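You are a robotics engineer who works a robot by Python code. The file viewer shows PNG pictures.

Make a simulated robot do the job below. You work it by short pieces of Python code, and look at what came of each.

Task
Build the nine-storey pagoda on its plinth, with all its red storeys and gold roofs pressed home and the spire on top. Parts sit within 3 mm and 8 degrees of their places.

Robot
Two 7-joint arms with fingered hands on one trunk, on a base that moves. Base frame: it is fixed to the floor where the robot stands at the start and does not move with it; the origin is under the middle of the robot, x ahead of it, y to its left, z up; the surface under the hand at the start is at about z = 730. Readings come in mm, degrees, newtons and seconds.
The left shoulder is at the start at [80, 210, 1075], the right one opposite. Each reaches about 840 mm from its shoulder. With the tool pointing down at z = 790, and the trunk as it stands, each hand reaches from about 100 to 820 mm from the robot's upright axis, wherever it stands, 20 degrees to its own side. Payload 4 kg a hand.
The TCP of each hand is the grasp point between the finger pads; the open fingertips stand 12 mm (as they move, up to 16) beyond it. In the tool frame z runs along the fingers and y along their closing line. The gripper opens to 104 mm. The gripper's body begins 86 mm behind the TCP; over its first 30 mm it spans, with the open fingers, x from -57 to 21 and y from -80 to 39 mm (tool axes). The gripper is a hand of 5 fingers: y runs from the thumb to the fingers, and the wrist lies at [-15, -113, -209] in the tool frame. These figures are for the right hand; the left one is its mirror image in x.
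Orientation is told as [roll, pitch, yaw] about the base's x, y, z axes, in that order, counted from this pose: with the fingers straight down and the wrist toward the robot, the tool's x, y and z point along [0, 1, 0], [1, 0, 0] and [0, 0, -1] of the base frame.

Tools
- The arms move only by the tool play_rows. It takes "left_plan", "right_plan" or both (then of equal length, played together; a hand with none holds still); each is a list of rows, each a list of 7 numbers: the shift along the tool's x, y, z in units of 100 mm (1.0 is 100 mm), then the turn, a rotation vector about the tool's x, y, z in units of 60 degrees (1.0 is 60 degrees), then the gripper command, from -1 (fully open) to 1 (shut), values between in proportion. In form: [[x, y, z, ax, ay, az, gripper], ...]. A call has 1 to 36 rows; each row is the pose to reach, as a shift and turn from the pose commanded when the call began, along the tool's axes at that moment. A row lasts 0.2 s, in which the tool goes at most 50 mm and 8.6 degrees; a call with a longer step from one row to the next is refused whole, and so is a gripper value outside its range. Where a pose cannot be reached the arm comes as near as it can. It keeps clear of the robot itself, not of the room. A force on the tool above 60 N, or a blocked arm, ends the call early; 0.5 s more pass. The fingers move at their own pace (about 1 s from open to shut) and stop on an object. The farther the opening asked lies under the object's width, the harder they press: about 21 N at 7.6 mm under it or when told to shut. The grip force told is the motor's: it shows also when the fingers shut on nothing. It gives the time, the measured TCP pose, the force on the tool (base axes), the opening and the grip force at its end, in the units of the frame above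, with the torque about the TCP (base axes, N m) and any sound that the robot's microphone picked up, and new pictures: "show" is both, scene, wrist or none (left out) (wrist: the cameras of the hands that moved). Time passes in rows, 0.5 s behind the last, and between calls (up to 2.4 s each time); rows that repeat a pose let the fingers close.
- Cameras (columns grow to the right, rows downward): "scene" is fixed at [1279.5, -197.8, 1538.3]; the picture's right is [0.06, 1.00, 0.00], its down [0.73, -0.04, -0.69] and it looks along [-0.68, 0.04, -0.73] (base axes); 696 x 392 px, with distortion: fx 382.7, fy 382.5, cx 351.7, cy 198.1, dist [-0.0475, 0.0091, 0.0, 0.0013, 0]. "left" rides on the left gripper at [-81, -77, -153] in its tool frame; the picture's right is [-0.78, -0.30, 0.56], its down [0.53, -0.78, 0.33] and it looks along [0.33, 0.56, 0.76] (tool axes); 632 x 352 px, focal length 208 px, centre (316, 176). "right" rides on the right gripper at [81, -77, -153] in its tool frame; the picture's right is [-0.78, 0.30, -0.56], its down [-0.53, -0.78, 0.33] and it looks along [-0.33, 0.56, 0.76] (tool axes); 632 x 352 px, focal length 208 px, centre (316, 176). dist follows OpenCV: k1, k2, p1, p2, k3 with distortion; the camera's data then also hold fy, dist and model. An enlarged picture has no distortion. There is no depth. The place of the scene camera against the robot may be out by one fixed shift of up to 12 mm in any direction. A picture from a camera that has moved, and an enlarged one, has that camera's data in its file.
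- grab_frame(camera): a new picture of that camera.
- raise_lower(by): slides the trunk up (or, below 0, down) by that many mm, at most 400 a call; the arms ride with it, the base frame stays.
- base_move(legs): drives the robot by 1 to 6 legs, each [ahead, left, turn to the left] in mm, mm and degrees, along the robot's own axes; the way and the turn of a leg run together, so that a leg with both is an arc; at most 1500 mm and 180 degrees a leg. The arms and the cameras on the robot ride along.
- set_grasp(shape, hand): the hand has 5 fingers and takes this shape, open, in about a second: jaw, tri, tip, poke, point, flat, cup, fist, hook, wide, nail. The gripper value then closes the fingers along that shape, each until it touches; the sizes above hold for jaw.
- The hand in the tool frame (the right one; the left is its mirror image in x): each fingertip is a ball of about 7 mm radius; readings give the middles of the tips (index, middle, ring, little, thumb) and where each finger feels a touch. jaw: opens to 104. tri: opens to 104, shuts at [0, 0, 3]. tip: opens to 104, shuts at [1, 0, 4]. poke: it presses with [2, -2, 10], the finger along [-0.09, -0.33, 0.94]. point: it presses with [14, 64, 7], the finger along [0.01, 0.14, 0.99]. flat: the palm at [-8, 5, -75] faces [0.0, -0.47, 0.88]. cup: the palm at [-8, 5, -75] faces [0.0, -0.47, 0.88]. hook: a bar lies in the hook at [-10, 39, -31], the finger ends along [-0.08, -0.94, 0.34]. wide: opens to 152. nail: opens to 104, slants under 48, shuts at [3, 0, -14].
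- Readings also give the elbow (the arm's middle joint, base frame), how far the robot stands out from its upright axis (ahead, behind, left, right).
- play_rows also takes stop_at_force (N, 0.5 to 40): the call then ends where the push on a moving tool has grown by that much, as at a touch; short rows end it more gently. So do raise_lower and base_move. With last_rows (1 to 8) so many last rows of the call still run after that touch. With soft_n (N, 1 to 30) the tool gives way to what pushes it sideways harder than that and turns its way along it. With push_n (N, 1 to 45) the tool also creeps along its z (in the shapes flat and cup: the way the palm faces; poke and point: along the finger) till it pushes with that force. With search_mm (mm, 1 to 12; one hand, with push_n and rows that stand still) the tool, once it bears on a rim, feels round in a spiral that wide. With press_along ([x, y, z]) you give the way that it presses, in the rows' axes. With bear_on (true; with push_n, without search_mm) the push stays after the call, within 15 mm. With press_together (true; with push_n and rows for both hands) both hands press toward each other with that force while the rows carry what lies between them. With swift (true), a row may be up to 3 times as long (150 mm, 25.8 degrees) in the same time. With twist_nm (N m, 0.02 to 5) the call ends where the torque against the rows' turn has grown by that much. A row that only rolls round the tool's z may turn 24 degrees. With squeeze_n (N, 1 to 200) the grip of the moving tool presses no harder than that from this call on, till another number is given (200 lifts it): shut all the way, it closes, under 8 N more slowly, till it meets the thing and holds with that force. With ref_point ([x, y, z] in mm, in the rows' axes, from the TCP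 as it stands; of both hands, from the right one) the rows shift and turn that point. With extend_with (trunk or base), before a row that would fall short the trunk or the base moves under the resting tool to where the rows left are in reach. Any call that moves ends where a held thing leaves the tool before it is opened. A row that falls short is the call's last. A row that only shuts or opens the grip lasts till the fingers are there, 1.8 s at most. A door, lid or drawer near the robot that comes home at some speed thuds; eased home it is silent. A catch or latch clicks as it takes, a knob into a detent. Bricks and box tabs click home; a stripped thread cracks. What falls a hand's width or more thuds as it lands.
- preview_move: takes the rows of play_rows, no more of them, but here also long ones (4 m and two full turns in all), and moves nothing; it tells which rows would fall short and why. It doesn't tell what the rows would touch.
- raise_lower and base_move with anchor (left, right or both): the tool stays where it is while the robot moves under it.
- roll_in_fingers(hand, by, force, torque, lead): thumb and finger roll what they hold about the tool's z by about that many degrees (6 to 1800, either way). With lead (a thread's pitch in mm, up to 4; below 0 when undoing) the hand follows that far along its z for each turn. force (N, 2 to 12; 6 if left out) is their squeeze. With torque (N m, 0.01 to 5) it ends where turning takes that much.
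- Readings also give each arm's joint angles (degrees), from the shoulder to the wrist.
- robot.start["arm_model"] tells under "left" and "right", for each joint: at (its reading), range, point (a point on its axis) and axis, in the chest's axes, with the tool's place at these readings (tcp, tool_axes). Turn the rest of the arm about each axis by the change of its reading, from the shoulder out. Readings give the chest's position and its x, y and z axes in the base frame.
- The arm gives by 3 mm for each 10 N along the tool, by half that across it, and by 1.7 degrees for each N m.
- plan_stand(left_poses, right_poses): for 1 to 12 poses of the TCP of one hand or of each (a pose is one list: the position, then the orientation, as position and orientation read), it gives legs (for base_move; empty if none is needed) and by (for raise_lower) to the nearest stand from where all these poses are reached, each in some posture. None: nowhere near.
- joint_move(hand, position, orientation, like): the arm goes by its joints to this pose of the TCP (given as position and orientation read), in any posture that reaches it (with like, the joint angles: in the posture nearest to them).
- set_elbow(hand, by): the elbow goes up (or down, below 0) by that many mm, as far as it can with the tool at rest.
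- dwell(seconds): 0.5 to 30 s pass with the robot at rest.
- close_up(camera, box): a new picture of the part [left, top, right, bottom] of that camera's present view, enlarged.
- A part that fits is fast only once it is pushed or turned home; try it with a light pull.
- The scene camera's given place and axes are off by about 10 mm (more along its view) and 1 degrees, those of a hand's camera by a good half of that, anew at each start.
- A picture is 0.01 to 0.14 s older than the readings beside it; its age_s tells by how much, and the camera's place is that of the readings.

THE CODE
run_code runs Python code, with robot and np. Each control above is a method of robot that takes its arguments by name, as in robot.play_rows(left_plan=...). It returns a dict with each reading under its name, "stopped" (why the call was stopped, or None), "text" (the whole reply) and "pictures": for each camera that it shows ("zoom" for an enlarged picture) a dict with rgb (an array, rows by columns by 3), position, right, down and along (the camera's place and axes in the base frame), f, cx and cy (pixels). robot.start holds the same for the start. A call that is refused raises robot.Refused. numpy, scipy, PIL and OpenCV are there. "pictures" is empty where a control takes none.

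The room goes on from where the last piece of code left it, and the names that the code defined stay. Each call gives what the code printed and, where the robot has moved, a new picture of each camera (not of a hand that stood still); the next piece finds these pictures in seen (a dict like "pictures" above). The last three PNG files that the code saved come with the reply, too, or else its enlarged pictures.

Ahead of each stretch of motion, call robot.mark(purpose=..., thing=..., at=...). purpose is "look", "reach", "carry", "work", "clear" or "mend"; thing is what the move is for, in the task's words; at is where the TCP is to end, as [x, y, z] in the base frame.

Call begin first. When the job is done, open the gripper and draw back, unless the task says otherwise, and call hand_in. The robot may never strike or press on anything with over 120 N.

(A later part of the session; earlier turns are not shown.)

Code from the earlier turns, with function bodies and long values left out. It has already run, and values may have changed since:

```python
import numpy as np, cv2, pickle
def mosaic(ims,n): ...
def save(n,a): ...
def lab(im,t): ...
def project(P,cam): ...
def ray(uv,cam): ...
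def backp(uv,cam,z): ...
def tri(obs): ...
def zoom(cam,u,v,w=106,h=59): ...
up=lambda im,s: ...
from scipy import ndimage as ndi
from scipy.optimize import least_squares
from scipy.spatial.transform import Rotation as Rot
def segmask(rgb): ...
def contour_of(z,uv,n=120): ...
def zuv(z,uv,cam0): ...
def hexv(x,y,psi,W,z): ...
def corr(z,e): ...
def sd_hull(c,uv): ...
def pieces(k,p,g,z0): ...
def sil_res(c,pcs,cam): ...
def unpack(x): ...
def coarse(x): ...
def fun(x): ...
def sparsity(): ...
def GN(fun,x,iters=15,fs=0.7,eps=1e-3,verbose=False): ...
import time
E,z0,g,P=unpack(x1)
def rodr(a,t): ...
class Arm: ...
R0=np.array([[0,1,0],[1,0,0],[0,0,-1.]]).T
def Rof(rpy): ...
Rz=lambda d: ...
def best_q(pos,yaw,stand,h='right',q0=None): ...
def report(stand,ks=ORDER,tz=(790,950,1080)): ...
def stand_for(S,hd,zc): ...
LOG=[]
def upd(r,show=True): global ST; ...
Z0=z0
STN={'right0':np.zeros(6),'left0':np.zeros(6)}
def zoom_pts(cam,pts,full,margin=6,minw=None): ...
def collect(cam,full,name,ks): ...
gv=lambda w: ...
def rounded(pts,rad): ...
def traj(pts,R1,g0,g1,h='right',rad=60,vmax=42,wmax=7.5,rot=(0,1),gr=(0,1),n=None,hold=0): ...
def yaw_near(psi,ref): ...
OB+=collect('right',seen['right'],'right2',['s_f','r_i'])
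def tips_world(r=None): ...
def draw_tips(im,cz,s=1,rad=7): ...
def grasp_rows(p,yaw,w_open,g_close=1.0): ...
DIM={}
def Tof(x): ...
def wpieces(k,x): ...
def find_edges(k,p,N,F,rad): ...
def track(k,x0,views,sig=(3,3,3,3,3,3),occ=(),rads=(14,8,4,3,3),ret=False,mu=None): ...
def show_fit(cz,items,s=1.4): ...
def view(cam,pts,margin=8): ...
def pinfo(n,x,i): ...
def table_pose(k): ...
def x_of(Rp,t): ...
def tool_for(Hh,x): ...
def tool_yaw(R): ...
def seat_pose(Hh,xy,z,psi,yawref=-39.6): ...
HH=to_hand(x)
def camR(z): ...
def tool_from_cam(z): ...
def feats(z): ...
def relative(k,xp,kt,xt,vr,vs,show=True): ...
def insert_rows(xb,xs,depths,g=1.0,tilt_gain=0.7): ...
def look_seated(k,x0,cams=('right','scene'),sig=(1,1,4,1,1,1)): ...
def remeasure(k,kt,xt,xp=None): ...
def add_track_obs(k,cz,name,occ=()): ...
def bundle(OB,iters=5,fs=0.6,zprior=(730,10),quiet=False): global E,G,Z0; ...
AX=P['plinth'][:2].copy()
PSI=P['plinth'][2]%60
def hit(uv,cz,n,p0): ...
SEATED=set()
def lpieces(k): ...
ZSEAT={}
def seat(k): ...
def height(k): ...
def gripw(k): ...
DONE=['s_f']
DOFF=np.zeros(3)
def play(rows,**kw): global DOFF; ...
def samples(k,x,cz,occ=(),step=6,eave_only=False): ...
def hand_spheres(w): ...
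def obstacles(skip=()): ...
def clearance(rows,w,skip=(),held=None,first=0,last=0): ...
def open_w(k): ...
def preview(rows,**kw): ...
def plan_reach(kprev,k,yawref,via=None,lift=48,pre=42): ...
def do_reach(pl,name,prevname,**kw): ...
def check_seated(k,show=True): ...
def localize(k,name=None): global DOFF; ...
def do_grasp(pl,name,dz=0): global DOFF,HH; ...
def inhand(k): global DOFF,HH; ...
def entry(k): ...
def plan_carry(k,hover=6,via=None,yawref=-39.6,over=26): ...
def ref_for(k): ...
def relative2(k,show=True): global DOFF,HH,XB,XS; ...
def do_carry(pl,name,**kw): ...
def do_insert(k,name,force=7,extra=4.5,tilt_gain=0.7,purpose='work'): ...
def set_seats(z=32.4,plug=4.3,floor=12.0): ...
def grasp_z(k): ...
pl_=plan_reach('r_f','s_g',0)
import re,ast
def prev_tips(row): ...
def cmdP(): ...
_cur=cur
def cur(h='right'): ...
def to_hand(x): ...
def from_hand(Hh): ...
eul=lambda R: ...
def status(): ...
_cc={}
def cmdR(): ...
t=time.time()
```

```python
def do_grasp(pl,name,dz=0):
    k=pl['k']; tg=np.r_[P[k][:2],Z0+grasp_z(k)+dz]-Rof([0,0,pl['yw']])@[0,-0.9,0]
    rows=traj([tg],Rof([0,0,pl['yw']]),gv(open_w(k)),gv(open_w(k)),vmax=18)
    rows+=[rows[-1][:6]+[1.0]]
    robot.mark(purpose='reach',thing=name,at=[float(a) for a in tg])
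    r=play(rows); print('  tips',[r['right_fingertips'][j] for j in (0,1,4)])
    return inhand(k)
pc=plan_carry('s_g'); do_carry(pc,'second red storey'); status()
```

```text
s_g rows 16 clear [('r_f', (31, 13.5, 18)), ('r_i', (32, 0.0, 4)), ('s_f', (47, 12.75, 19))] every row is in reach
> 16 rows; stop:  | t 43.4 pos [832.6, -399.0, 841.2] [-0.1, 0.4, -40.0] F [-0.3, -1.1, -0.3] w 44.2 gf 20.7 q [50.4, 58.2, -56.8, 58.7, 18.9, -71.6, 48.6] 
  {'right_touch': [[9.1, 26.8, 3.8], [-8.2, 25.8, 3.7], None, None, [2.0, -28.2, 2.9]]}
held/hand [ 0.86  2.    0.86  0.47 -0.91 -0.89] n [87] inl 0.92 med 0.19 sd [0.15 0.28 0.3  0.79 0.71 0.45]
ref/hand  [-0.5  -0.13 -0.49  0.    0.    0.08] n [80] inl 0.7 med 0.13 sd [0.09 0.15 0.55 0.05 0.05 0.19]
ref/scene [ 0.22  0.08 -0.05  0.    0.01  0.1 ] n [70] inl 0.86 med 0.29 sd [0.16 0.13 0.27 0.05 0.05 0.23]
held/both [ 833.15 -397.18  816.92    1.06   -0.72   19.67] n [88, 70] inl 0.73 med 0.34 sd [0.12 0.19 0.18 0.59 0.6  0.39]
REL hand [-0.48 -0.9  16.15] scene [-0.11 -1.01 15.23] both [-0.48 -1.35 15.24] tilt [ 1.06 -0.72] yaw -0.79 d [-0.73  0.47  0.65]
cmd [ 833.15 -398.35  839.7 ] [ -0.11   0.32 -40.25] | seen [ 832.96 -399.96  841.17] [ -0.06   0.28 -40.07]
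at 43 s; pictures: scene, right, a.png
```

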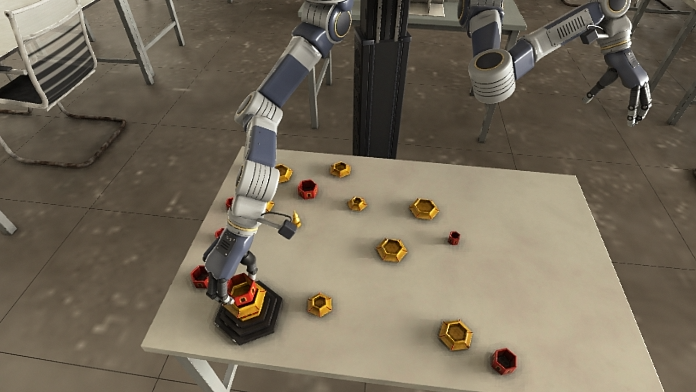

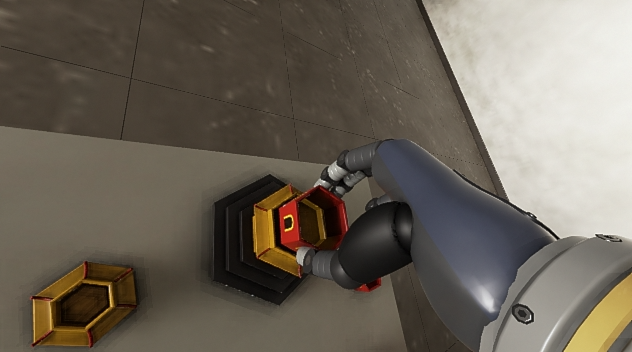

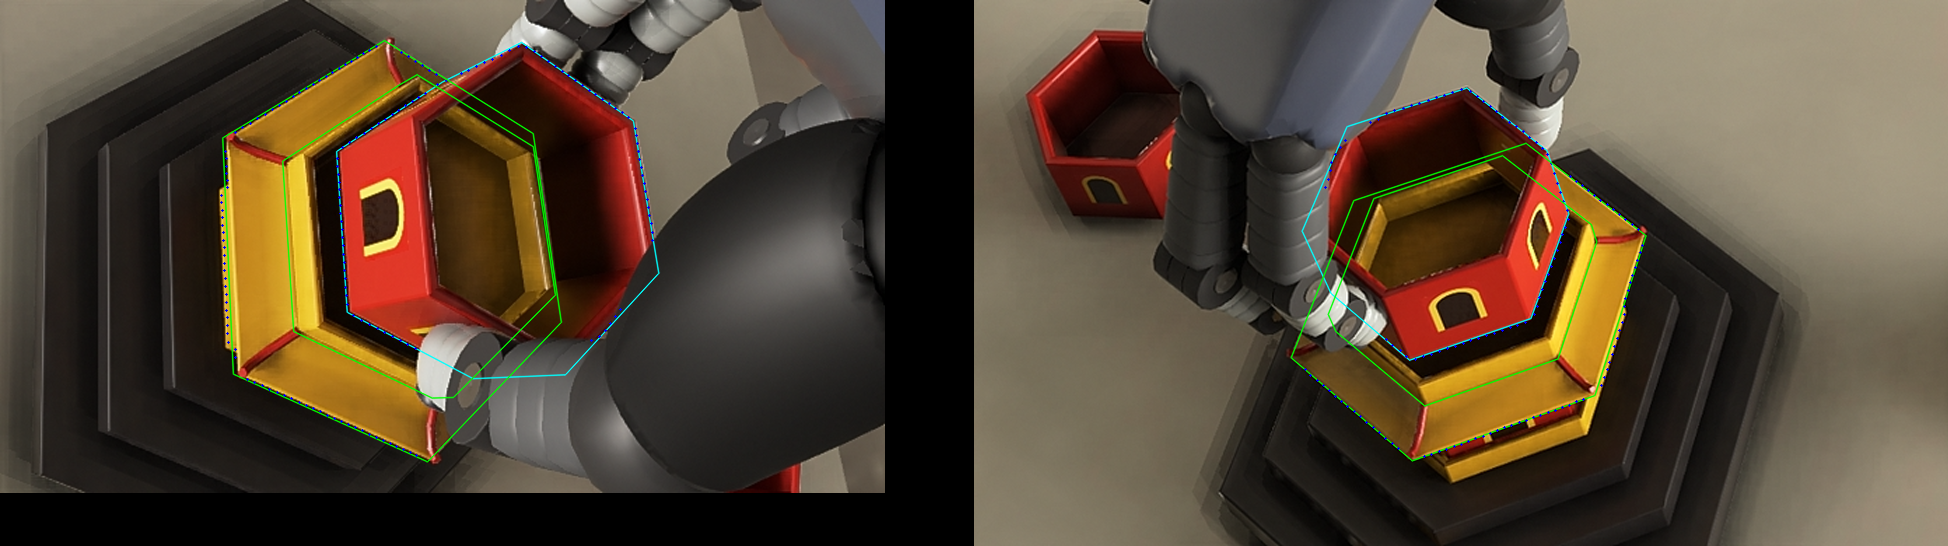

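```python
XB[:2]=XS[:2]+[-0.35,-1.1]
r=do_insert('s_g','second red storey',tilt_gain=0.3); status()
if r.get('heard')!='snap': relative2('s_g')
```

```text
> 10 rows; stop: stopped in row 10 (right hand): the force on the tool changed by as much as was asked; the | t 46.1 pos [833.1, -397.5, 826.0] [-0.5, 0.1, -39.5] F [-3.1, -0.2, 1.4] w 44.2 gf 21.1 q [49.5, 57.1, -57.1, 56.7, 17.6, -69.3, 48.7] 
  {'right_touch': [[8.8, 24.7, 4.0], [-8.4, 25.5, 4.3], None, None, [0.9, -29.1, 3.2]], 'heard': 'snap'}
gap was 15.2 went down about 15.2 HEARD snap
cmd [ 833.7  -397.05  824.8 ] [ -0.48   0.26 -39.46] | seen [ 835.35 -397.2   825.94] [ -0.57  -0.01 -39.66]
at 46 s; pictures: scene, right
```

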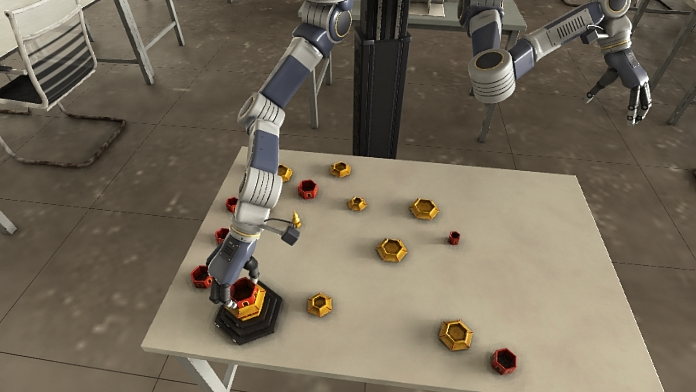

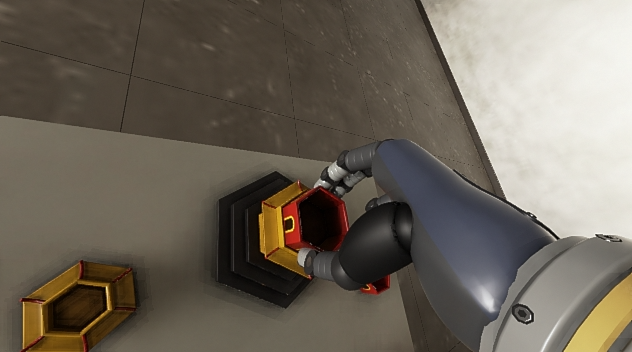

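```python
def release(k,name):
    if k not in DONE: DONE.append(k)
    if k[:2]=='s_': SEATED.add(k)
    robot.mark(purpose='clear',thing=name,at=[float(a) for a in _cur()[0]])
    return play([[0,0,0,0,0,0,gv(gripw(k)+16)]])
def go_reach(pl,name,**kw):
    robot.mark(purpose='reach',thing=name,at=[float(a) for a in pl['tg']])
    r=play(pl['rows'],**kw)
    save('b.png',mosaic([localize(pl['k'],'pre_'+pl['k']),check_seated(pl['kprev'])],2)); print('at',_cur()[0].round(1),'aim',pl['tg'].round(1)); return r
release('s_g','second red storey')
pl_=plan_reach('s_g','r_a',-40)
```

```text
> 1 rows; stop:  | t 47.6 pos [834.4, -396.7, 824.3] [-0.5, 0.0, -39.5] F [-0.6, 0.0, 0.3] w 69.6 gf 0.1 q [49.6, 56.9, -57.1, 57.0, 17.5, -69.3, 48.8] 
  {'left_mean force': [-0.14, -0.03, -0.07], 'right_mean force': [-0.68, -0.13, 0.83]}
r_a yaw -42.4 rows 16 clear [('s_g', (20, 2.5, 0)), ('r_a', (32, 16.0, 0)), ('r_f', (42, 2.5, 0))] every row is in reach
at 48 s; pictures: scene, right
```

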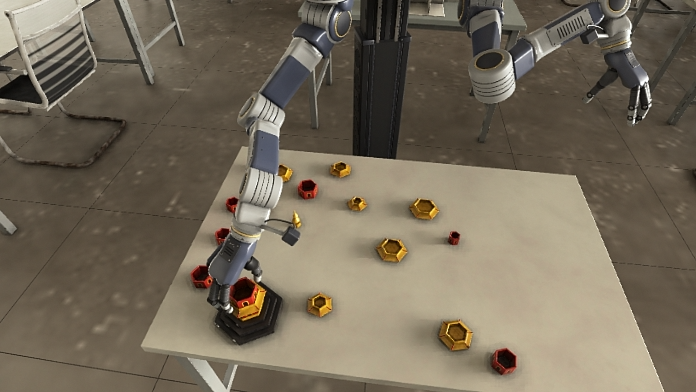

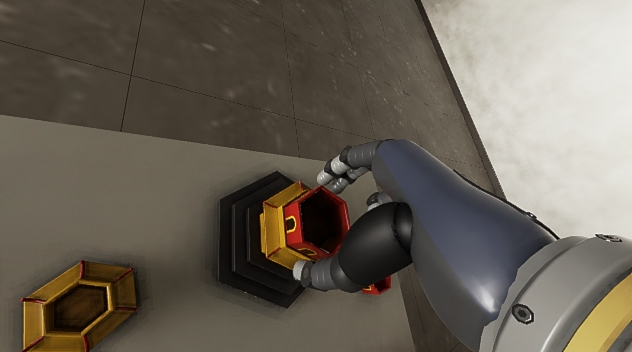

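```python
def preview_down(pl,dz=42):
    l=list(pl['rows'][-1]); v=cmdR().T@[0,0,-dz/100]; l2=[float(a) for a in np.r_[np.array(l[:3])+v,l[3:]]]
    return preview(pl['rows']+[l2])
t=preview_down(pl_); print(t)
if t.startswith('every row'): go_reach(pl_,'second gold roof'); print(ST['right_elbow'])
```

```text
every row is in reach
> 16 rows; stop:  | t 52.1 pos [369.3, -370.0, 793.9] [-0.2, 0.0, -42.5] F [0.6, -0.5, 0.3] w 70.9 gf 0.0 q [88.0, -37.1, 2.9, 134.9, 25.1, -68.5, -40.5] 
  {}
on table r_a [ 1.81 -1.05 -1.63  0.03 -0.    0.06] n [95] inl 1.0 med 0.21 sd [0.07 0.15 0.34 0.1  0.1  0.25]
seated(z only) s_g [ 0.03 -0.07  0.01  0.01  0.    0.11] n [49] inl 0.98 med 0.12 sd [0.14 0.1  0.27 0.1  0.1  0.5 ]
seated(xy,tilt) [ 0.08 -0.07 -0.01  0.21 -0.19  0.04] n [49] inl 0.98 med 0.09 sd [0.3  0.3  0.3  0.81 0.76 0.51]
at [ 369.  -370.   795.3] aim [ 368.9 -371.7  793.9]
[220.6, -16.7, 941.6]
at 52 s; pictures: scene, right, b.png
```

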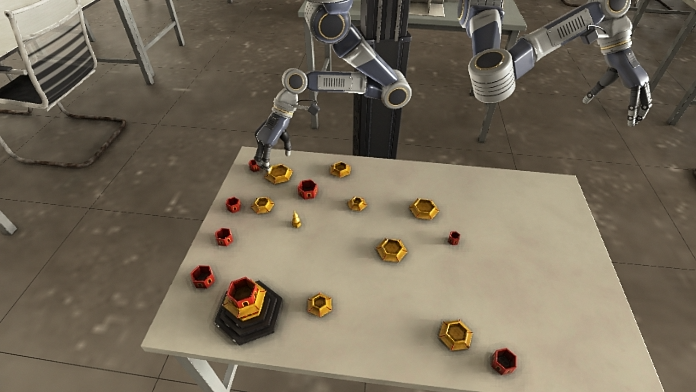

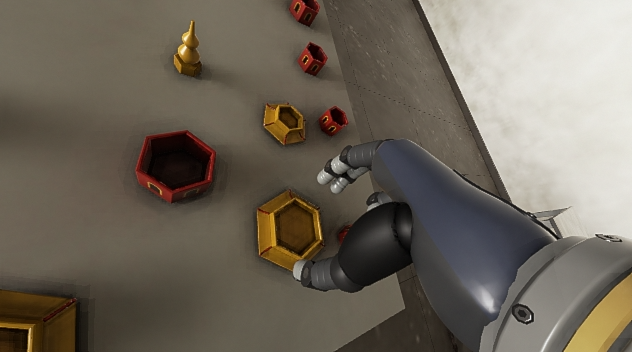

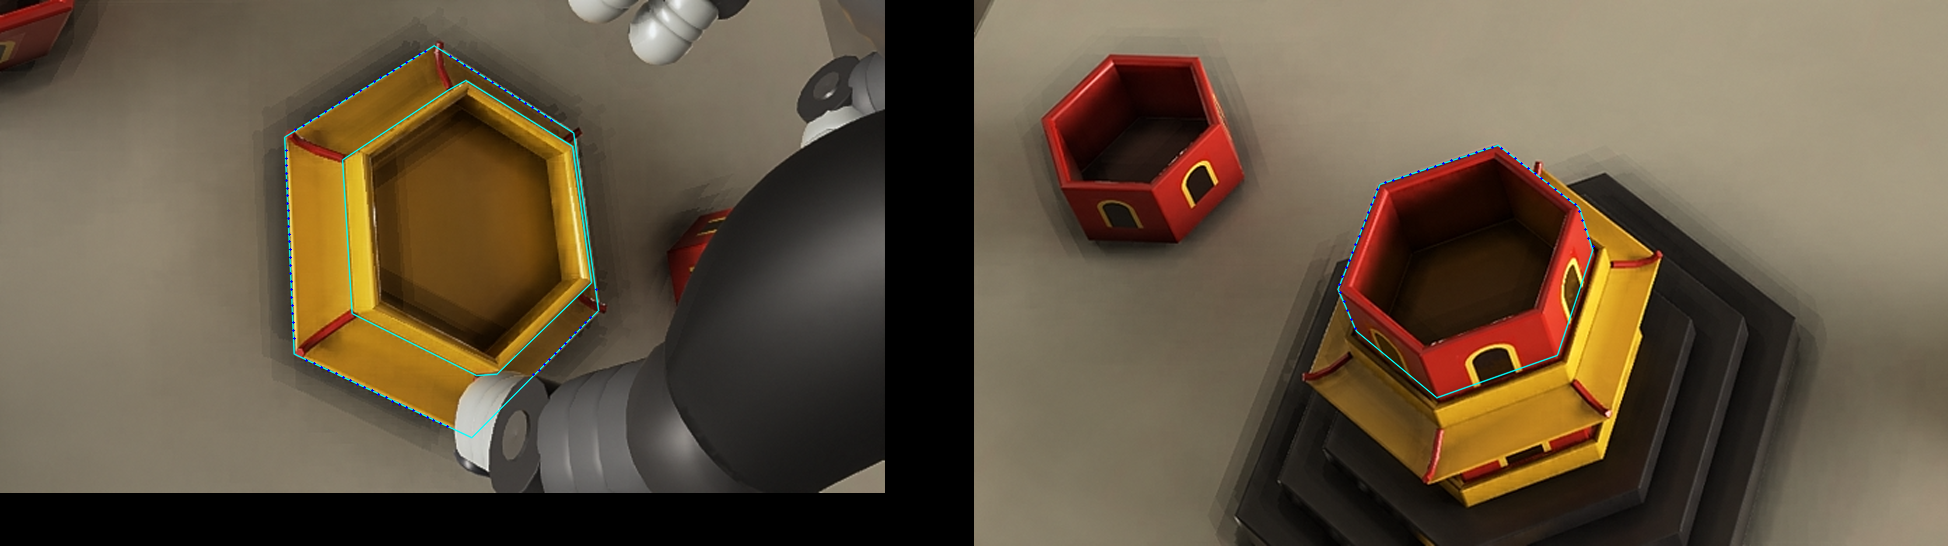

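```python
do_grasp(pl_,'second gold roof'); pc=plan_carry('r_a')
```

```text
> 5 rows; stop:  | t 54.4 pos [370.4, -373.0, 750.8] [-0.2, -0.3, -42.3] F [-0.8, -0.9, 2.6] w 56.4 gf 0.3 q [86.7, -37.8, 2.9, 126.6, 26.5, -59.8, -43.6] 
  {'right_touch': [[12.7, 30.7, 11.1], None, None, None, [-0.5, -33.0, 6.1]]}
  tips [[9.5, 31.3, 3.6], [-9.4, 37.8, 4.0], [0.4, -37.6, 3.1]]
hand  [0.98 0.28 0.24 1.32 0.89 0.11] n [84] inl 0.87 med 0.15 sd [0.14 0.33 0.45 0.42 0.53 0.3 ]
scene [ 0.01  0.39 -0.    0.01  0.05  0.45] n [40] inl 0.98 med 0.07 sd [0.41 0.27 0.29 0.43 0.32 0.75]
in hand [ 0.41 -3.64 20.22] d [ 0.98 -0.11  0.24]
r_a rows 16 clear [('s_a', (26, 1.75, 20)), ('s_g', (33, 13.5, 15)), ('r_c', (46, 0.0, 4))] every row is in reach
at 54 s; pictures: scene, right, a.png
```

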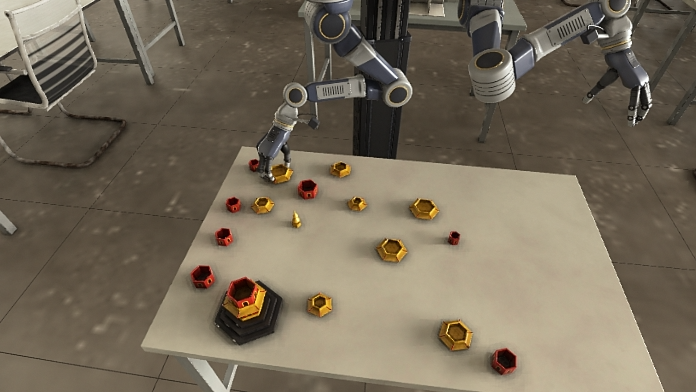

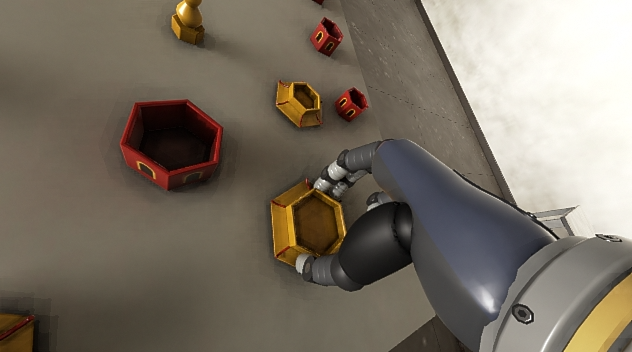

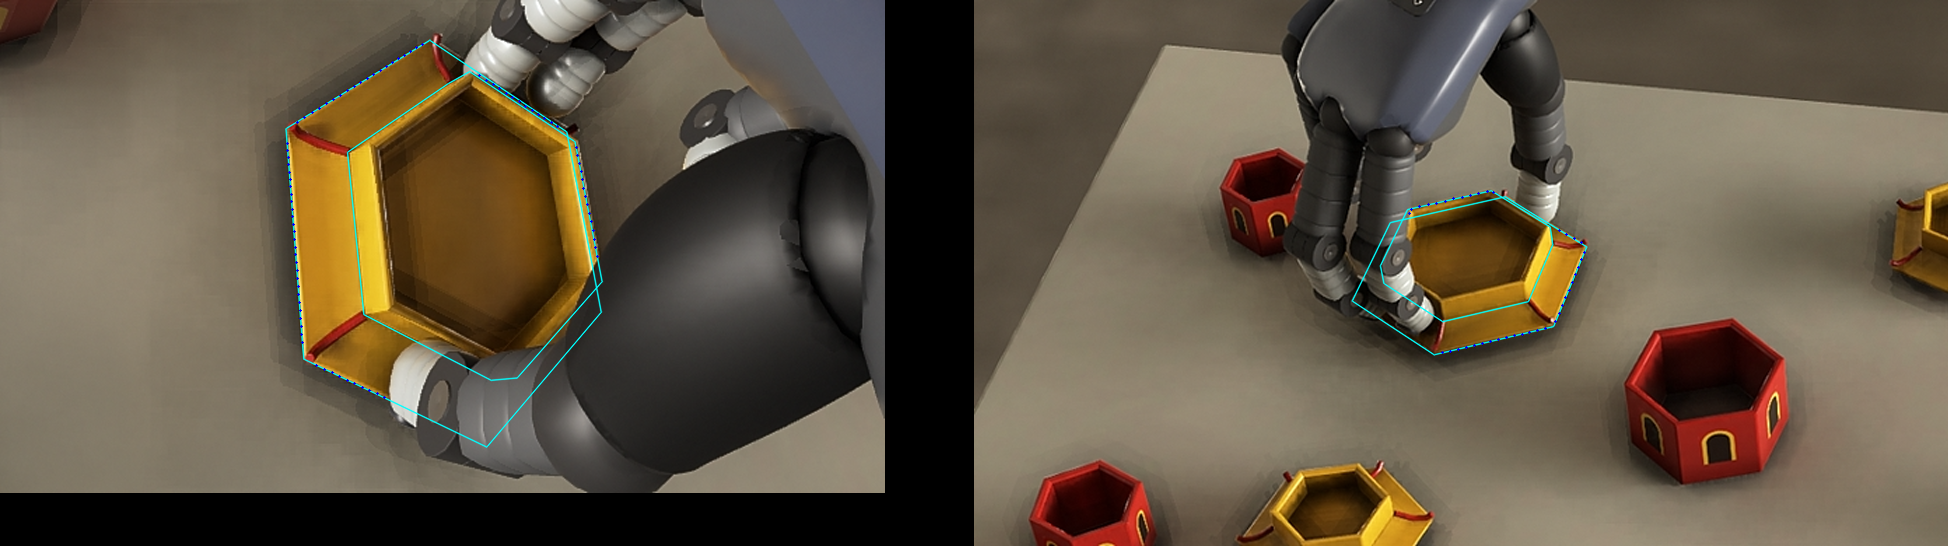

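```python
v=cmdR().T@[0,0,0.012]
robot.mark(purpose='reach',thing='second gold roof',at=[float(a) for a in _cur()[0]+[0,0,1.2]])
r=play([[float(a) for a in v]+[0,0,0,1.0]]*2); print('  tips',[r['right_fingertips'][j] for j in (0,1,4)]); inhand('r_a')
```

```text
> 2 rows; stop:  | t 55.3 pos [370.1, -373.7, 750.5] [-0.1, -0.2, -42.3] F [0.1, 0.3, 0.1] w 49.3 gf 20.9 q [86.7, -37.9, 3.0, 126.9, 26.4, -60.1, -43.5] 
  {'right_touch': [[10.2, 27.0, 6.3], [-10.4, 27.2, 4.9], None, None, [-0.1, -30.2, 3.8]]}
  tips [[8.8, 29.9, 3.7], [-8.4, 30.7, 3.3], [-2.1, -34.8, 2.6]]
hand  [ 0.2  -1.61 -2.78  2.95 -0.69  2.67] n [91] inl 0.84 med 0.26 sd [0.12 0.37 0.51 0.43 0.45 0.34]
scene [-0.63  0.45  0.03  0.05  0.38  2.13] n [41] inl 0.98 med 0.21 sd [0.43 0.27 0.29 0.44 0.35 0.76]
in hand [-0.34 -1.38 25.01] d [ 0.84 -2.06 -2.82]
at 55 s; pictures: scene, right, a.png
```

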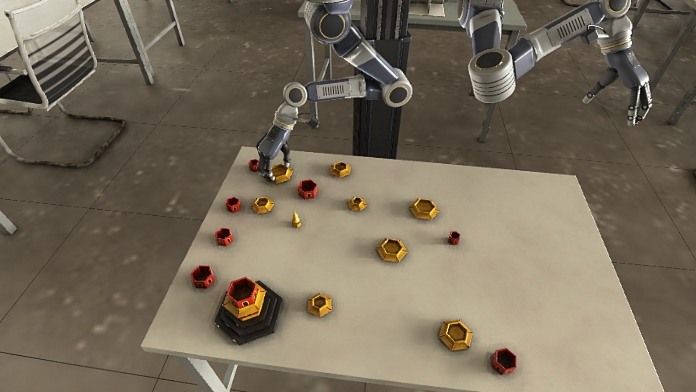

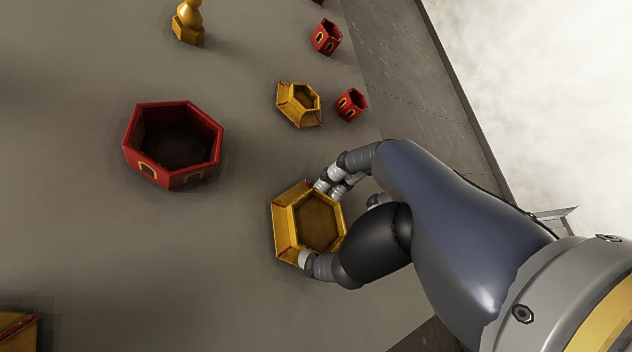

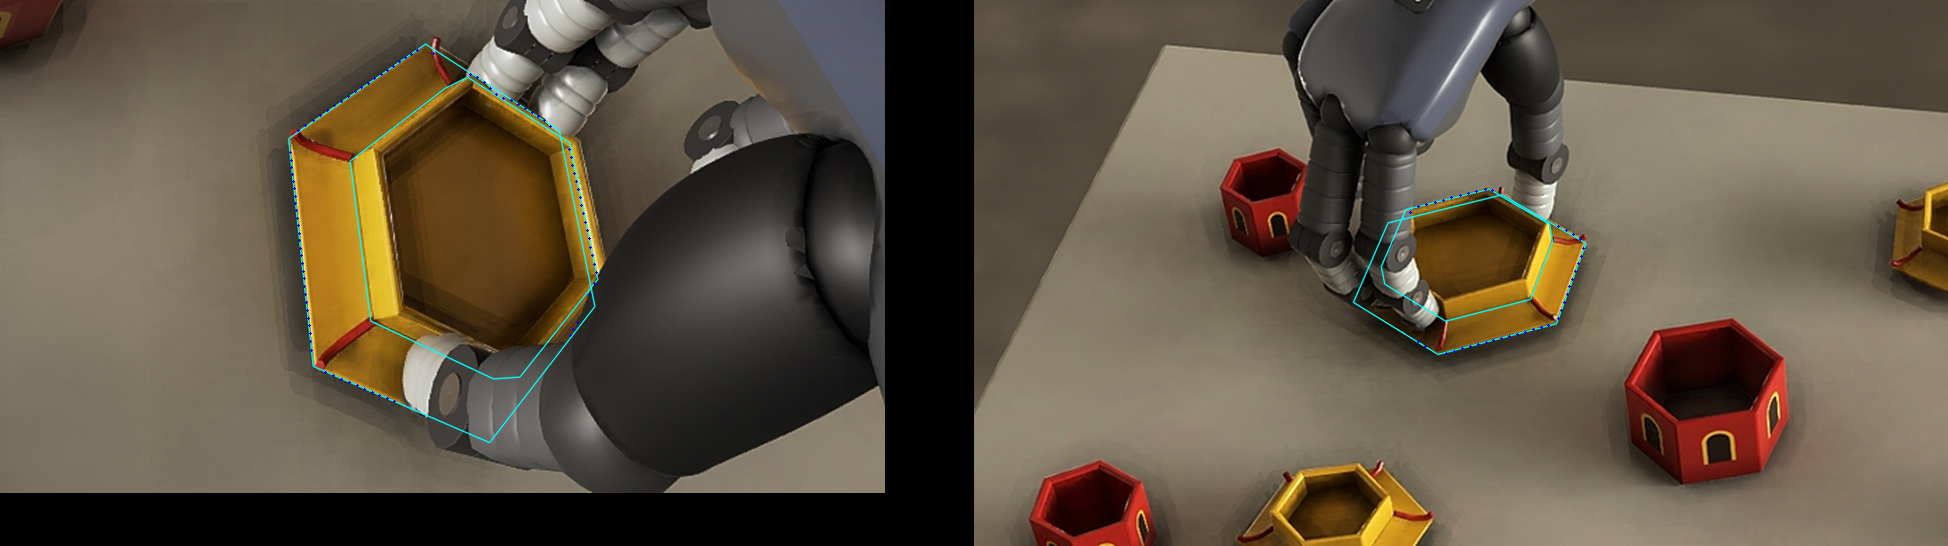

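```python
def find_edges(k,p,N,F,rad):
    own=F['red'] if k[:2]=='s_' else F['gold']
    s=np.arange(-rad-3,rad+3.01,0.5); T=np.stack([-N[:,1],N[:,0]],1)
    def prof(I):
        v=0
        for a in (-4,-2,0,2,4):
            q=p[:,None,:]+s[None,:,None]*N[:,None,:]+a*T[:,None,:]-0.5
            v=v+ndi.map_coordinates(I,[q[...,1],q[...,0]],order=1,mode='nearest')/5
        return v
    o=prof(own); sc=np.clip(-np.gradient(o,0.5,axis=1),0,None)*150
    inner=np.roll(o,5,axis=1); outer=np.roll(o,-5,axis=1)
    sc=sc*(inner>0.25)*(outer<(0.33 if k[:2]=='s_' else 0.27)); sc[:,:6]=0; sc[:,-6:]=0
    if k[:2]!='s_':
        sl=0.3*abs(np.gradient(prof(F['L']),0.5,axis=1))*(inner>0.25); sl[:,:6]=0; sl[:,-6:]=0
        bg=o[:,-4:].mean(1)>0.27   # gold behind gold
        sc=np.where(((sc.max(1)<5)&bg)[:,None],sl,sc)
    i=np.argmax(sc*(1-0.3*(s/rad)**2)[None],1); d=np.zeros(len(p)); val=sc[np.arange(len(p)),i]
    for j in range(len(p)):
        sl=slice(max(0,i[j]-3),i[j]+4); w=sc[j,sl]**2; d[j]=(w@s[sl])/(w.sum()+1e-9)
    return d,val>3.5
def inhand(k):
    global HH,DOFF
    x0=table_pose(k); pts=np.vstack(wpieces(k,x0)); vr=view('right',pts,10); vs=view('scene',pts,10)
    xh,ih=track(k,x0,[vr],sig=(3,3,1.5,.3,.3,2),rads=(20,10,4,3,3)); pinfo('hand ',xh-x0,ih)
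    xs,i_s=track(k,x0,[vs],sig=(1.5,1.5,.3,.3,.3,2),rads=(6,4,3)); pinfo('scene',xs-x0,i_s)
    DOFF=np.zeros(3); HH=to_hand(xh); DOFF=xh[:3]-xs[:3]
    print('in hand',HH[1].round(2),'d',DOFF.round(2))
    save('a.png',mosaic([show_fit(vr,[(k,xh,ih)]),show_fit(vs,[(k,xs,i_s)])],2))
inhand('r_a'); status()
```

```text
hand  [ 0.07 -1.04  0.73  0.08  0.03  2.38] n [77] inl 0.94 med 0.14 sd [0.11 0.23 0.35 0.26 0.28 0.31]
scene [-0.45  0.81  0.02 -0.01  0.13  2.02] n [42] inl 0.88 med 0.5 sd [0.46 0.26 0.29 0.29 0.27 0.82]
in hand [-0.02 -1.85 21.49] d [ 0.52 -1.86  0.71]
cmd [ 369.2 -373.7  750. ] [  0.    -0.05 -42.44] | seen [ 369.8  -372.04  751.96] [ -0.16  -0.25 -42.41]
at 55 s; pictures: scene, a.png
```

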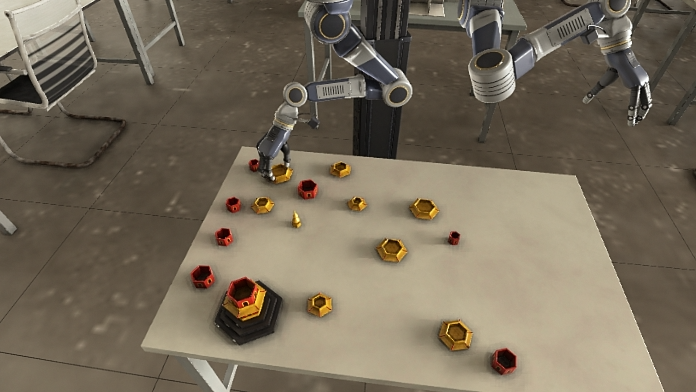

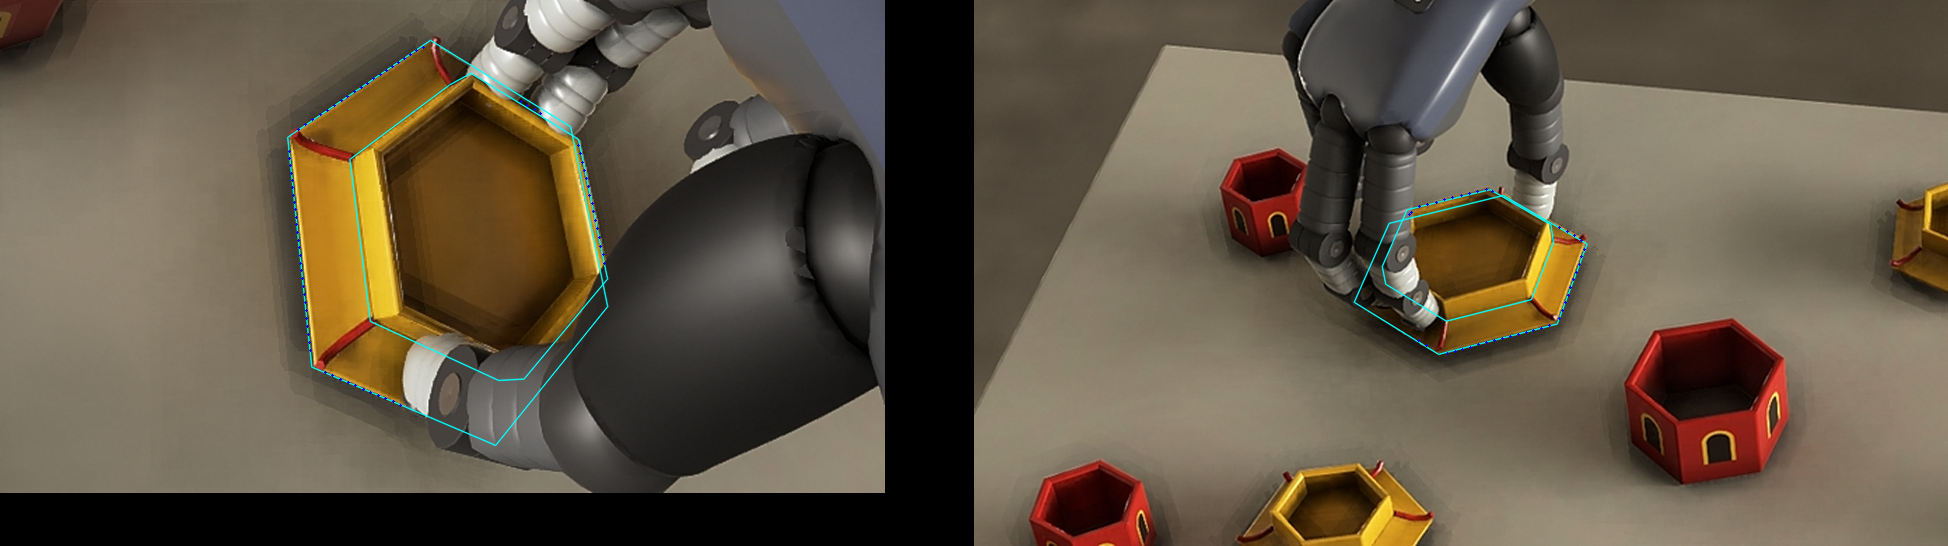

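```python
def find_edges(k,p,N,F,rad):
    own=F['red'] if k[:2]=='s_' else F['gold']
    s=np.arange(-rad-3,rad+3.01,0.5); T=np.stack([-N[:,1],N[:,0]],1)
    def prof(I):
        v=0
        for a in (-4,-2,0,2,4):
            q=p[:,None,:]+s[None,:,None]*N[:,None,:]+a*T[:,None,:]-0.5
            v=v+ndi.map_coordinates(I,[q[...,1],q[...,0]],order=1,mode='nearest')/5
        return v
    o=prof(own); raw=np.clip(-np.gradient(o,0.5,axis=1),0,None)*150
    inner=np.roll(o,5,axis=1); outer=np.roll(o,-6,axis=1)
    sc=raw*(inner>0.25)*(outer<(0.38 if k[:2]=='s_' else 0.33)); sc[:,:6]=0; sc[:,-6:]=0
    if k[:2]!='s_':
        rl=0.3*abs(np.gradient(prof(F['L']),0.5,axis=1)); sl=rl*(inner>0.25); sl[:,:6]=0; sl[:,-6:]=0
        use=((sc.max(1)<5)&(o[:,-4:].mean(1)>0.27))[:,None]
        sc=np.where(use,sl,sc); raw=np.where(use,rl,raw)
    i=np.argmax(sc*(1-0.3*(s/rad)**2)[None],1); d=np.zeros(len(p)); val=sc[np.arange(len(p)),i]
    for j in range(len(p)):
        a=max(0,i[j]-2); ii=a+int(np.argmax(raw[j,a:i[j]+3]))
        sl=slice(max(0,ii-3),ii+4); w=raw[j,sl]**2; d[j]=(w@s[sl])/(w.sum()+1e-9)
    return d,val>3.5
def grasp_z(k): return 22.3 if k[:2]=='r_' else min(25.0,DIM[k]['H']-3.0)
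def entry(k): return 4.5 if k[:2]=='r_' else 8.0
inhand('r_a')
pc=plan_carry('r_a'); do_carry(pc,'second gold roof')
```

```text
hand  [ 0.09 -1.05  0.72  0.08  0.03  2.4 ] n [76] inl 0.93 med 0.13 sd [0.11 0.23 0.35 0.26 0.28 0.31]
scene [-0.42  0.82  0.02 -0.01  0.14  2.12] n [42] inl 0.93 med 0.41 sd [0.44 0.25 0.29 0.28 0.27 0.79]
in hand [-0.01 -1.83 21.5 ] d [ 0.52 -1.87  0.7 ]
r_a rows 16 clear [('s_a', (26, 0.0, 20)), ('s_g', (32, 13.5, 15)), ('r_c', (47, 0.0, 4))] every row is in reach
> 16 rows; stop:  | t 59.5 pos [834.7, -399.7, 860.0] [0.0, -0.2, -41.9] F [-0.2, 0.2, -1.4] w 44.6 gf 21.1 q [41.0, 52.7, -33.2, 59.5, 3.1, -76.3, 40.0] 
  {'right_touch': [[10.0, 25.5, 4.7], [-9.3, 25.5, 3.2], None, None, [0.0, -30.4, 3.1]]}
held/hand [-0.01 -0.25 -1.39  2.29  0.45 -0.4 ] n [82] inl 0.72 med 0.19 sd [0.2  0.5  0.61 0.65 0.8  0.45]
ref/hand  [-0.52 -0.27  0.22  0.   -0.    0.04] n [70] inl 0.7 med 0.13 sd [0.08 0.17 0.57 0.05 0.05 0.21]
ref/scene [ 0.44  0.1  -0.14  0.    0.    0.07] n [70] inl 0.73 med 0.24 sd [0.17 0.13 0.28 0.05 0.05 0.23]
held/both [ 834.09 -397.48  839.07    2.16    1.37   20.08] n [75, 54] inl 0.68 med 0.62 sd [0.13 0.16 0.22 0.34 0.46 0.32]
REL hand [ 0.33 -3.1   9.26] scene [ 0.46 -1.14 11.38] both [ 0.24 -1.66 11.38] tilt [2.16 1.37] yaw -0.38 d [-0.99 -1.94 -2.04]
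at 60 s; pictures: scene, right, a.png
```

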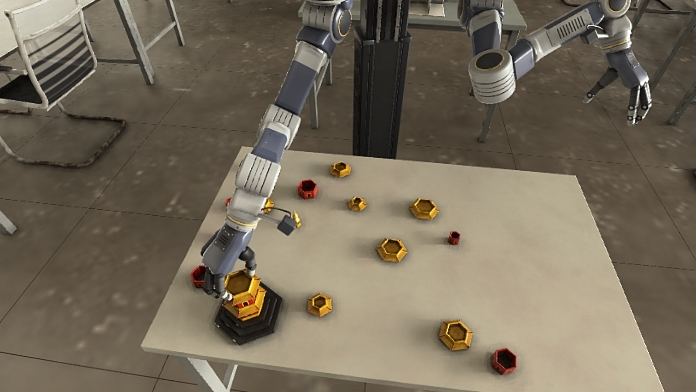

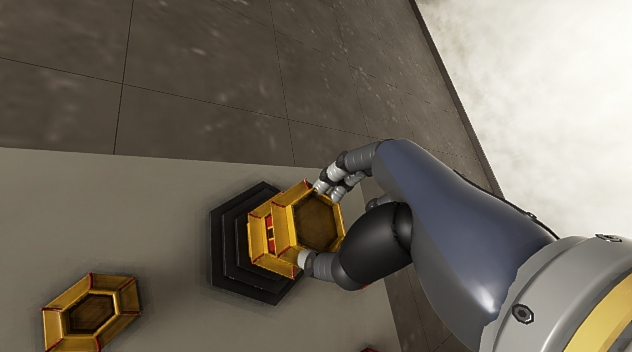

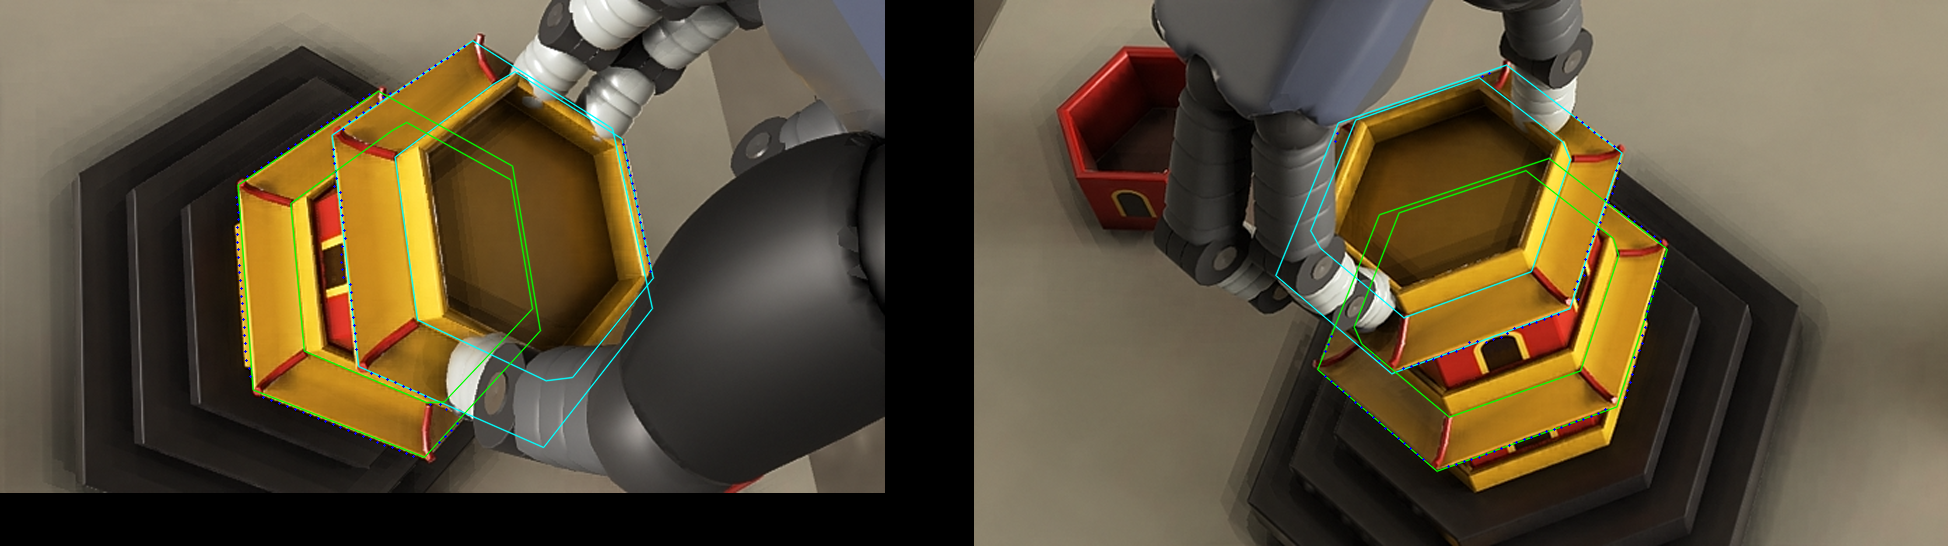

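```python
def ridge_pts(k,zf,us):
    d=DIM[k]; out=[];tan=[]
    for j in range(6):
        a=np.radians(30+60*j); e=np.array([np.cos(a),np.sin(a),0])
        for u in us:
            f=lambda u:e*(d['Wc']+u*(d['W']-d['Wc']))/np.sqrt(3)+[0,0,zf(u)]
            out.append(f(u)); tan.append(f(u+.02)-f(u-.02))
    return np.array(out),np.array(tan)
def ridge_find(p,N,F,rad,hw):
    s=np.arange(-rad-2.5*hw,rad+2.5*hw+.01,0.5); q=p[:,None,:]+s[None,:,None]*N[:,None,:]-0.5
    gd=ndi.map_coordinates(F['gold'],[q[...,1],q[...,0]],order=1,mode='nearest')
    n=max(2,int(round(hw*2))); ker=np.r_[np.ones(n),-np.ones(2*n+1)*2*n/(2*n+1),np.ones(n)]/(2*n)
    sc=ndi.convolve1d(gd,ker,axis=1,mode='nearest'); sc[:,abs(s)>rad]=-1
    i=sc.argmax(1); ar=np.arange(len(p)); m=len(s)-1
    L=gd[ar,np.clip(i-n-n//2-1,0,m)]; Rr=gd[ar,np.clip(i+n+n//2+1,0,m)]; C=gd[ar,i]
    ok=(L>0.3)&(Rr>0.3)&(C<0.6*np.minimum(L,Rr)); d=np.zeros(len(p))
    for j in np.nonzero(ok)[0]:
        sl=slice(max(0,i[j]-n-n//2),i[j]+n+n//2+1); base=np.linspace(L[j],Rr[j],len(s[sl])); w=np.clip(1-gd[j,sl]/base-0.15,0,None); d[j]=w@s[sl]/(w.sum()+1e-9)
    return d,ok
US=np.linspace(.2,.8,5); zf0=lambda u:12-5.5*u
data=[]
for o in OB:
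    if o['k'][:2]!='r_' or o['cam']=='left': continue
    cz=corr(o['z'],E[o['cam']]+(STN[o['st']] if o['st'] else 0)); R,t=Tof(table_pose(o['k']))
    X,T=ridge_pts(o['k'],zf0,US); Xw=X@R.T+t; p=project(Xw,cz); tt=project(Xw+T@R.T,cz)-p; tt/=np.linalg.norm(tt,axis=1)[:,None]; N=np.c_[-tt[:,1],tt[:,0]]
    ppm=cz['f']/((t-cz['position'])@cz['along']); dz=np.sum((project(Xw+[0,0,1],cz)-p)*N,1)
    d,ok=ridge_find(p,N,feats(cz),3*ppm,0.9*ppm); ok&=sd_hull(p,project(wpieces(o['k'],table_pose(o['k']))[1],cz))>1.5*ppm
    data+=[(u,a,b) for u,a,b,c_ in zip(np.tile(US,6),d,dz,ok) if c_]
data=np.array(data); RZ=[]
for u in US:
    m=data[np.isclose(data[:,0],u)]; f=least_squares(lambda z:m[:,1]-z*m[:,2],[0],loss='cauchy',f_scale=.4); RZ.append(zf0(u)+f.x[0]); print(round(u,2),len(m),RZ[-1].round(2),np.median(abs(f.fun)).round(2))
RP=np.polyfit(US,RZ,2); zf=lambda u:np.polyval(RP,u)
```

```text
0.2 37 9.73 0.22
0.35 42 8.55 0.24
0.5 46 7.63 0.23
0.65 56 7.3 0.2
0.8 34 7.04 0.22
at 60 s; pictures: none, as the robot has not moved
```

```python
def match(k,x,cz,occ,rad,others=()):
    R,t=Tof(x); F=feats(cz); X,N=samples(k,x,cz,occ); Xs=[];Ns=[];Qs=[];Ws=[]
    if len(X):
        p=project(X@R.T+t,cz); ok=np.ones(len(p),bool)
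        if k[:2]=='r_':
            uv=[project(q,cz) for q in wpieces(k,x)]; ppm=cz['f']/((t-cz['position'])@cz['along'])
            ok&=np.where(X[:,2]<7,sd_hull(p,uv[1]),sd_hull(p,uv[0]))>1.6*ppm
        if k[:2]!='s_':
            for o in others: ok&=abs(sd_hull(p,project(o,cz)))>5
        d,g_=find_edges(k,p,N,F,rad); ok&=g_
        Xs.append(X[ok]);Ns.append(N[ok]);Qs.append((p+d[:,None]*N)[ok]);Ws.append(np.ones(ok.sum()))
    if k[:2]=='r_':
        X,T=ridge_pts(k,zf,np.linspace(.22,.78,6)); Xw=X@R.T+t; p=project(Xw,cz); tt=project(Xw+T@R.T,cz)-p; tt/=np.linalg.norm(tt,axis=1)[:,None]; N=np.c_[-tt[:,1],tt[:,0]]
        ppm=cz['f']/((t-cz['position'])@cz['along']); d,ok=ridge_find(p,N,F,rad,0.9*ppm)
        ok&=sd_hull(p,project(wpieces(k,x)[1],cz))>1.5*ppm
        for o in occ: ok&=sd_hull(p,project(o,cz))>2*ppm
        Xs.append(X[ok]);Ns.append(N[ok]);Qs.append((p+d[:,None]*N)[ok]);Ws.append(np.full(ok.sum(),1.5))
    if not Xs: return np.zeros((0,3)),np.zeros((0,2)),np.zeros((0,2)),np.zeros(0)
    return np.vstack(Xs),np.vstack(Ns),np.vstack(Qs),np.concatenate(Ws)
TOFF={}
def seat(k): return table_pose('plinth') if k=='plinth' else np.r_[AX+TOFF.get('xy',0),Z0+ZSEAT[k],0,0,PSI]
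def joint(k,xp,vr,vs,refs,sig=(2,2,1.2,1.5,1.5,2),rads=(14,8,5,3,3),dsig=1.2):
    Hp=np.array(xp,float); y=np.r_[Hp,0,0,0,0,0]  # held pose in the hand camera's frame, hand camera offset, scene offset (right,down)
    S=np.r_[sig,[dsig]*3,.15,.15]; mu=y.copy()
    chain=['plinth']+DONE
    def cams(y):
        a=dict(vr); a['position']=vr['position']-y[6:9]; b=dict(vs); b['position']=vs['position']+y[9]*vs['right']+y[10]*vs['down']; return a,b
    def held(y): x=y[:6].copy(); x[:3]-=y[6:9]; return x
    feats(vr);feats(vs)
    for rad in rads:
        C=cams(y); x=held(y); M=[]
        gold=[wpieces(q,seat(q))[0] for q in chain if q[:2]!='s_']
        for ci,cz in enumerate(C):
            rr=rad if ci==0 else max(3,rad*0.7)
            M.append((k,ci)+match(k,x,cz,(),rr,gold if rad<6 else ()))
            for q in refs:
                j=chain.index(q); occ=wpieces(k,x)+[w for a in chain[j+1:] for w in wpieces(a,seat(a))]
                M.append((q,ci)+match(q,seat(q),cz,occ,rr if ci==0 else 3,[wpieces(a,seat(a))[0] for a in chain[:j] if a[:2]!='s_']))
        M=[m for m in M if len(m[2])]
        def res(y,parts=False):
            C=cams(y); out=[]
            for q,ci,X,N,Q,W in M:
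                R,t=Tof(held(y) if q==k else seat(q)); out.append(np.sum((project(X@R.T+t,C[ci])-Q)*N,1))
            return out if parts else np.concatenate(out)
        W=np.concatenate([m[5] for m in M])
        for fs in np.geomspace(rad/2,max(.6,rad/8),6):
            r=res(y); J=np.stack([(res(y+1e-3*np.eye(11)[i])-r)/1e-3 for i in range(11)],1); w=0.6*W/(1+(r/fs)**2)**1.5
            H=J.T@(J*w[:,None])+np.diag(1/S**2); y=y-np.linalg.solve(H,J.T@(w*r)+(y-mu)/S**2)
    print('  ',[(m[0],'hs'[m[1]],len(r),float(np.mean(abs(r)<1).round(2)),float(np.median(abs(r)).round(2))) for m,r in zip(M,res(y,True))])
    C=cams(y); ims=[]
    for ci,cz in enumerate(C):
        im=show_fit(cz,[(k,held(y),None)]+[(q,seat(q),None) for q in refs[-1:]])
        for m in M:
            if m[1]==ci:
                for p in m[4]: cv2.circle(im,(int(p[0]*1.4),int(p[1]*1.4)),1,(0,0,255),-1)
        ims.append(im)
    save('a.png',mosaic(ims,2))
    Tm=np.zeros((3,11)); Tm[:,:3]=np.eye(3); Tm[:,6:9]=-np.eye(3)
    return held(y),y,np.sqrt(np.diag(Tm@np.linalg.inv(H)@Tm.T))
def relative2(k,HHprior=None):
    global DOFF,HH,XB,XS,VR,VS
    DOFF=np.zeros(3); xp=from_hand(HHprior or HH); refs=([q for q in ['plinth']+DONE if q[:2]!='s_'])[-2:]
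    pts=np.vstack(wpieces(k,xp)+wpieces(refs[-1],seat(refs[-1]))); VR=view('right',pts); VS=view('scene',pts)
    xb,y,sd=joint(k,xp,VR,VS,refs); xs=seat(k)
    print('REL',(xb-xs)[:3].round(2),'sd',sd.round(2),'tilt',xb[3:5].round(2),'yaw',((xb[5]-xs[5]+30)%60-30).round(2),'| in-hand change',(y[:6]-xp).round(2),'d',y[6:].round(2))
    HH=to_hand(y[:6]); DOFF=y[6:9]; XB,XS=xb,xs
relative2('r_a')
relative2('r_a')
```

```text
[('r_a', 'h', 81, 0.7, 0.31), ('r_f', 'h', 62, 0.89, 0.17), ('r_a', 's', 62, 0.6, 0.83), ('plinth', 's', 25, 1.0, 0.24), ('r_f', 's', 68, 0.75, 0.51)]
REL [-0.11 -1.39 10.31] sd [0.15 0.18 0.29] tilt [3.14 0.76] yaw -0.88 | in-hand change [-0.51  1.72  1.78  0.69  0.46 -0.4 ] d [-0.59 -0.26  0.96 -0.06 -0.28]
   [('r_a', 'h', 81, 0.7, 0.28), ('r_f', 'h', 62, 0.87, 0.16), ('r_a', 's', 62, 0.52, 0.98), ('plinth', 's', 25, 1.0, 0.15), ('r_f', 's', 68, 0.81, 0.54)]
REL [-0.16 -1.11 10.31] sd [0.15 0.2  0.29] tilt [3.49 0.97] yaw -0.99 | in-hand change [-0.09  0.31  0.4   0.35  0.21 -0.11] d [-0.63 -0.23  1.36 -0.03 -0.2 ]
at 60 s; pictures: a.png
```

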